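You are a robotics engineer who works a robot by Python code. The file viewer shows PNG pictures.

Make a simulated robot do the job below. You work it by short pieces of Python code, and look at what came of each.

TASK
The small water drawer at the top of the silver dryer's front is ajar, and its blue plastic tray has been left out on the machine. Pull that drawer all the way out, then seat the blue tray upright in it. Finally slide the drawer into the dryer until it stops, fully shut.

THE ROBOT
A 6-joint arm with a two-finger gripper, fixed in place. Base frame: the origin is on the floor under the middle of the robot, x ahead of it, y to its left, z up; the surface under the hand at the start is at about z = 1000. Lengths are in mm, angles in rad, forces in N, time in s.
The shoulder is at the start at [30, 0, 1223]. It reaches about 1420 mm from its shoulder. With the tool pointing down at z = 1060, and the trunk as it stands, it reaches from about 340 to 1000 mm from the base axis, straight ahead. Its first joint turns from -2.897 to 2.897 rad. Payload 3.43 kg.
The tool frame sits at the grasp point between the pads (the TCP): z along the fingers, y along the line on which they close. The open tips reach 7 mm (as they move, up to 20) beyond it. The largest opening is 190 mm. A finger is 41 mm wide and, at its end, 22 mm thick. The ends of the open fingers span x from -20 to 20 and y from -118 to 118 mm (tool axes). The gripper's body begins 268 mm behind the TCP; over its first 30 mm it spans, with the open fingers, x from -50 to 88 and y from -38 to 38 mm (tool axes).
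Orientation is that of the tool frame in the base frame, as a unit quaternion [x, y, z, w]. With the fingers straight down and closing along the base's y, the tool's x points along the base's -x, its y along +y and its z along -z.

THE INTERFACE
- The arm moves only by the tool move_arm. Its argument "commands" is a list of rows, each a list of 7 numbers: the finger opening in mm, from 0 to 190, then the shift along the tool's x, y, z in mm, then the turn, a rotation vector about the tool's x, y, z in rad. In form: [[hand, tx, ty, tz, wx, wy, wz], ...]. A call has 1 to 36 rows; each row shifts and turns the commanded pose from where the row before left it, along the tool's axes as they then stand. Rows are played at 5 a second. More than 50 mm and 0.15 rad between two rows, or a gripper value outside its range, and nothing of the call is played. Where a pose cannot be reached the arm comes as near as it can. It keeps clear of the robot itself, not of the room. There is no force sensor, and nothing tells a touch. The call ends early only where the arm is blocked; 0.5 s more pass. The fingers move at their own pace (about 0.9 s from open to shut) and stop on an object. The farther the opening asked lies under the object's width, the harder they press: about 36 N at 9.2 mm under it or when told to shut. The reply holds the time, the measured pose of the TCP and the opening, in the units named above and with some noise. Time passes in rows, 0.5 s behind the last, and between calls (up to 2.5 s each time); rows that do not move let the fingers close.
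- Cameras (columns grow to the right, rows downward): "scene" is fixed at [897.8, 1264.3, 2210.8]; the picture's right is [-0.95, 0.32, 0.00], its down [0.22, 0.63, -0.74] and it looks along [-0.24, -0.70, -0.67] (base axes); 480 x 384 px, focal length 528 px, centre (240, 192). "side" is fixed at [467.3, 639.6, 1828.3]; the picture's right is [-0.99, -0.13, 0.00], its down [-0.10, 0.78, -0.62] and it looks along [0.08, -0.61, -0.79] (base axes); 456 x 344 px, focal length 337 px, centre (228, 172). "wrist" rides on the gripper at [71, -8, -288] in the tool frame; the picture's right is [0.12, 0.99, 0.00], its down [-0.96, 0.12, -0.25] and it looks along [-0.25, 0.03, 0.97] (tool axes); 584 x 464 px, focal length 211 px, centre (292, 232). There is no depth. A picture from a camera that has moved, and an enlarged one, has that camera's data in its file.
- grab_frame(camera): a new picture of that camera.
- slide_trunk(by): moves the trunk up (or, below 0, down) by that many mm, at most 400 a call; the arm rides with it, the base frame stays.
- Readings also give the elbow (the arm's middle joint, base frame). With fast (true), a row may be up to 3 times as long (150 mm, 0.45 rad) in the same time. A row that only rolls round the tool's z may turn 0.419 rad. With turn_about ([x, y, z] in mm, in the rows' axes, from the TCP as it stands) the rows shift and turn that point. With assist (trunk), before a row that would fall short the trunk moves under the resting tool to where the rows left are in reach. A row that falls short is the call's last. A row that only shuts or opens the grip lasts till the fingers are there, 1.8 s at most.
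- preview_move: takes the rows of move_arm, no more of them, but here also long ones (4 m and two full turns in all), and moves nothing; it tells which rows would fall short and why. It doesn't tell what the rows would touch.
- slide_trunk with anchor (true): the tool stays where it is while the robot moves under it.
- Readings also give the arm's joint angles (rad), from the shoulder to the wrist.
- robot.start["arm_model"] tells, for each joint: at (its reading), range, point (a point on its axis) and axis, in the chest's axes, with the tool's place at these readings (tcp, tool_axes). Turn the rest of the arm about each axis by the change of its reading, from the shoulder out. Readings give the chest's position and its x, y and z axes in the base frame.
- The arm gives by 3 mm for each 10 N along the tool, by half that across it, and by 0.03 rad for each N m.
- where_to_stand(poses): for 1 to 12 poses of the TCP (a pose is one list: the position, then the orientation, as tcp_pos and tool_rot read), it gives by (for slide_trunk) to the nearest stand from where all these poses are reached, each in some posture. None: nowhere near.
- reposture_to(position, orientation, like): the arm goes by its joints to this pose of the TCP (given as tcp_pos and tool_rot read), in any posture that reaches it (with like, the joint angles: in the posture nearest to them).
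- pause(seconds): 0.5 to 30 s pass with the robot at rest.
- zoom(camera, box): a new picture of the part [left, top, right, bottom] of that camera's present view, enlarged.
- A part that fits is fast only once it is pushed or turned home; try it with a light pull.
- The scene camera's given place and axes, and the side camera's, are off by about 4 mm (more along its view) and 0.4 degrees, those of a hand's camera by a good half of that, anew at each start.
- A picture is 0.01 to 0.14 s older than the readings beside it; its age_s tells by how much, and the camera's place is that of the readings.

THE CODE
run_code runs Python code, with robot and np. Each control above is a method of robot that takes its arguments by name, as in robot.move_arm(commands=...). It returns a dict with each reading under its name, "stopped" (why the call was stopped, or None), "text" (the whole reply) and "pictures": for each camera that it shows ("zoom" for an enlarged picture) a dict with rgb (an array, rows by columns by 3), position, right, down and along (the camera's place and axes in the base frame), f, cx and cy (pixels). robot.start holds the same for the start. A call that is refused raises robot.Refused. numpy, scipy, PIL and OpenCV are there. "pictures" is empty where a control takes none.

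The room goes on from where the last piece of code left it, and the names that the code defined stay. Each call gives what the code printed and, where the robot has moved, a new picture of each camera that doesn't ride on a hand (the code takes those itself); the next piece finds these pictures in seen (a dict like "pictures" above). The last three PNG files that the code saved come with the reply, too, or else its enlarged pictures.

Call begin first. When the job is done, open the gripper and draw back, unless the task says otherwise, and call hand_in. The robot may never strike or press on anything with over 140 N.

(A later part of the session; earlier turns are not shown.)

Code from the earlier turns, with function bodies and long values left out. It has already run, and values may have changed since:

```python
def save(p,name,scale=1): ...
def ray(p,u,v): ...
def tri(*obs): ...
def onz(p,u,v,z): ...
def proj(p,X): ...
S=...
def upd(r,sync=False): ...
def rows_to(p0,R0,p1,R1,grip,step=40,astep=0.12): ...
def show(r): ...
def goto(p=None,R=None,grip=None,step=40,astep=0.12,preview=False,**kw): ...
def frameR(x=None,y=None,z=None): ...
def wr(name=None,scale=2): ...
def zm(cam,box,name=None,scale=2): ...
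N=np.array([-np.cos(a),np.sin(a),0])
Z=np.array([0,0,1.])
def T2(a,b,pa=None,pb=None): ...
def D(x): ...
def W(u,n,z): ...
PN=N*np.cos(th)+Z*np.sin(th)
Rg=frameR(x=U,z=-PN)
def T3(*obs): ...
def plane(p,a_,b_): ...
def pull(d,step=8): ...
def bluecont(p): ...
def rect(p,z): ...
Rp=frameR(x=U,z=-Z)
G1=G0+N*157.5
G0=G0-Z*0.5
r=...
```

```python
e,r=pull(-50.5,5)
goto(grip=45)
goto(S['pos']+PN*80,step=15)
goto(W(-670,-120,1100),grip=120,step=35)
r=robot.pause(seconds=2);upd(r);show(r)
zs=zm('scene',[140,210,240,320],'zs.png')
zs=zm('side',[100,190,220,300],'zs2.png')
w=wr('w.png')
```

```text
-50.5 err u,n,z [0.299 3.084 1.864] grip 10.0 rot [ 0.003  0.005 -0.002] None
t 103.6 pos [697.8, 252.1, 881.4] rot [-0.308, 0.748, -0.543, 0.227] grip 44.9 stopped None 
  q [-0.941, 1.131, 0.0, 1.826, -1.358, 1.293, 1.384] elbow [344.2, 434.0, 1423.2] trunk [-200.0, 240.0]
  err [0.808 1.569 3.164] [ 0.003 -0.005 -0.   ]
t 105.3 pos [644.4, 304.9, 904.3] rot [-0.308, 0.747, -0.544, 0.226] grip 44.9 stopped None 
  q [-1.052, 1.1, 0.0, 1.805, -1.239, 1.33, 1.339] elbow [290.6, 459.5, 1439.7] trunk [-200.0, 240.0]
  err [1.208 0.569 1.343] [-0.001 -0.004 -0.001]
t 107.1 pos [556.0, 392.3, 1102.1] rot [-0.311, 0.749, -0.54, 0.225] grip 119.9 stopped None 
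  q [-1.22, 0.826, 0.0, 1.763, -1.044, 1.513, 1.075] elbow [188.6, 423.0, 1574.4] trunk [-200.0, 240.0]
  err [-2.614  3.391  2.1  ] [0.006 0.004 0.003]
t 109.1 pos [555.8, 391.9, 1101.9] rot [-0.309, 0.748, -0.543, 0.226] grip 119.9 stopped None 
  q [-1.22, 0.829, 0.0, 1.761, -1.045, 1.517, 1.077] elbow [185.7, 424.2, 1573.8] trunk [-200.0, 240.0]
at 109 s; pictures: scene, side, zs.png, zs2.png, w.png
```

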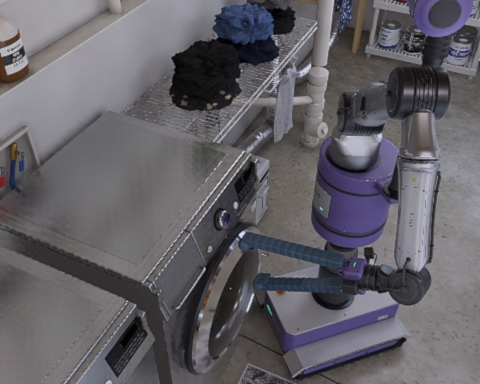

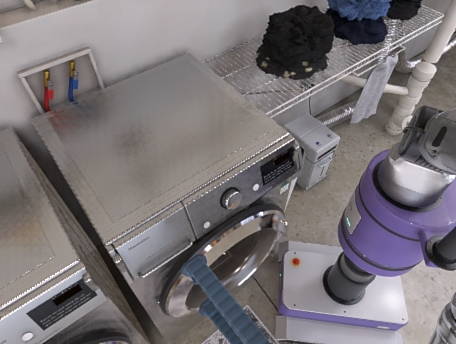

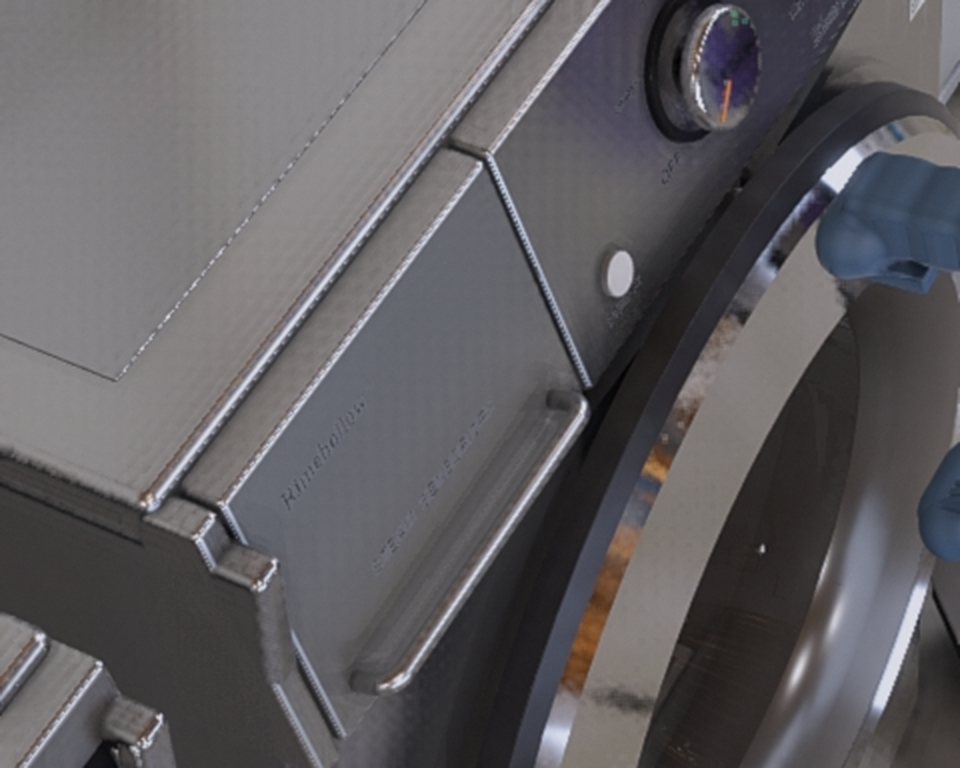

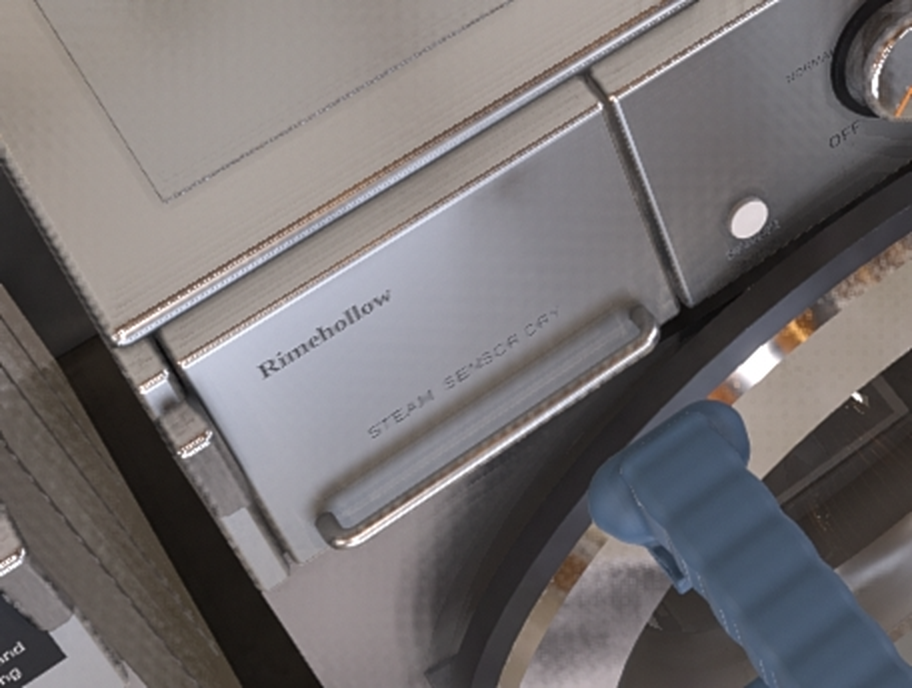

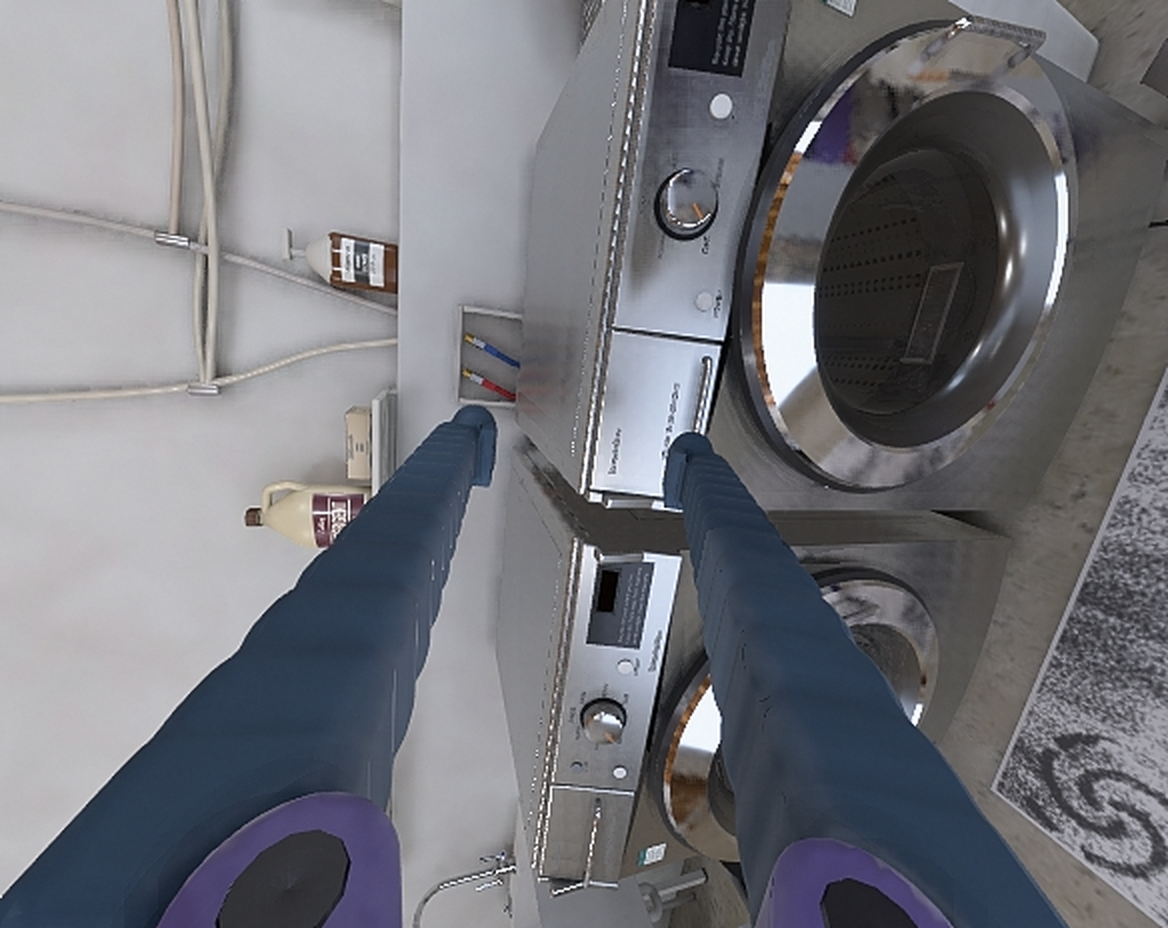

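Request:
hand_in()

```text
Handed in.
```

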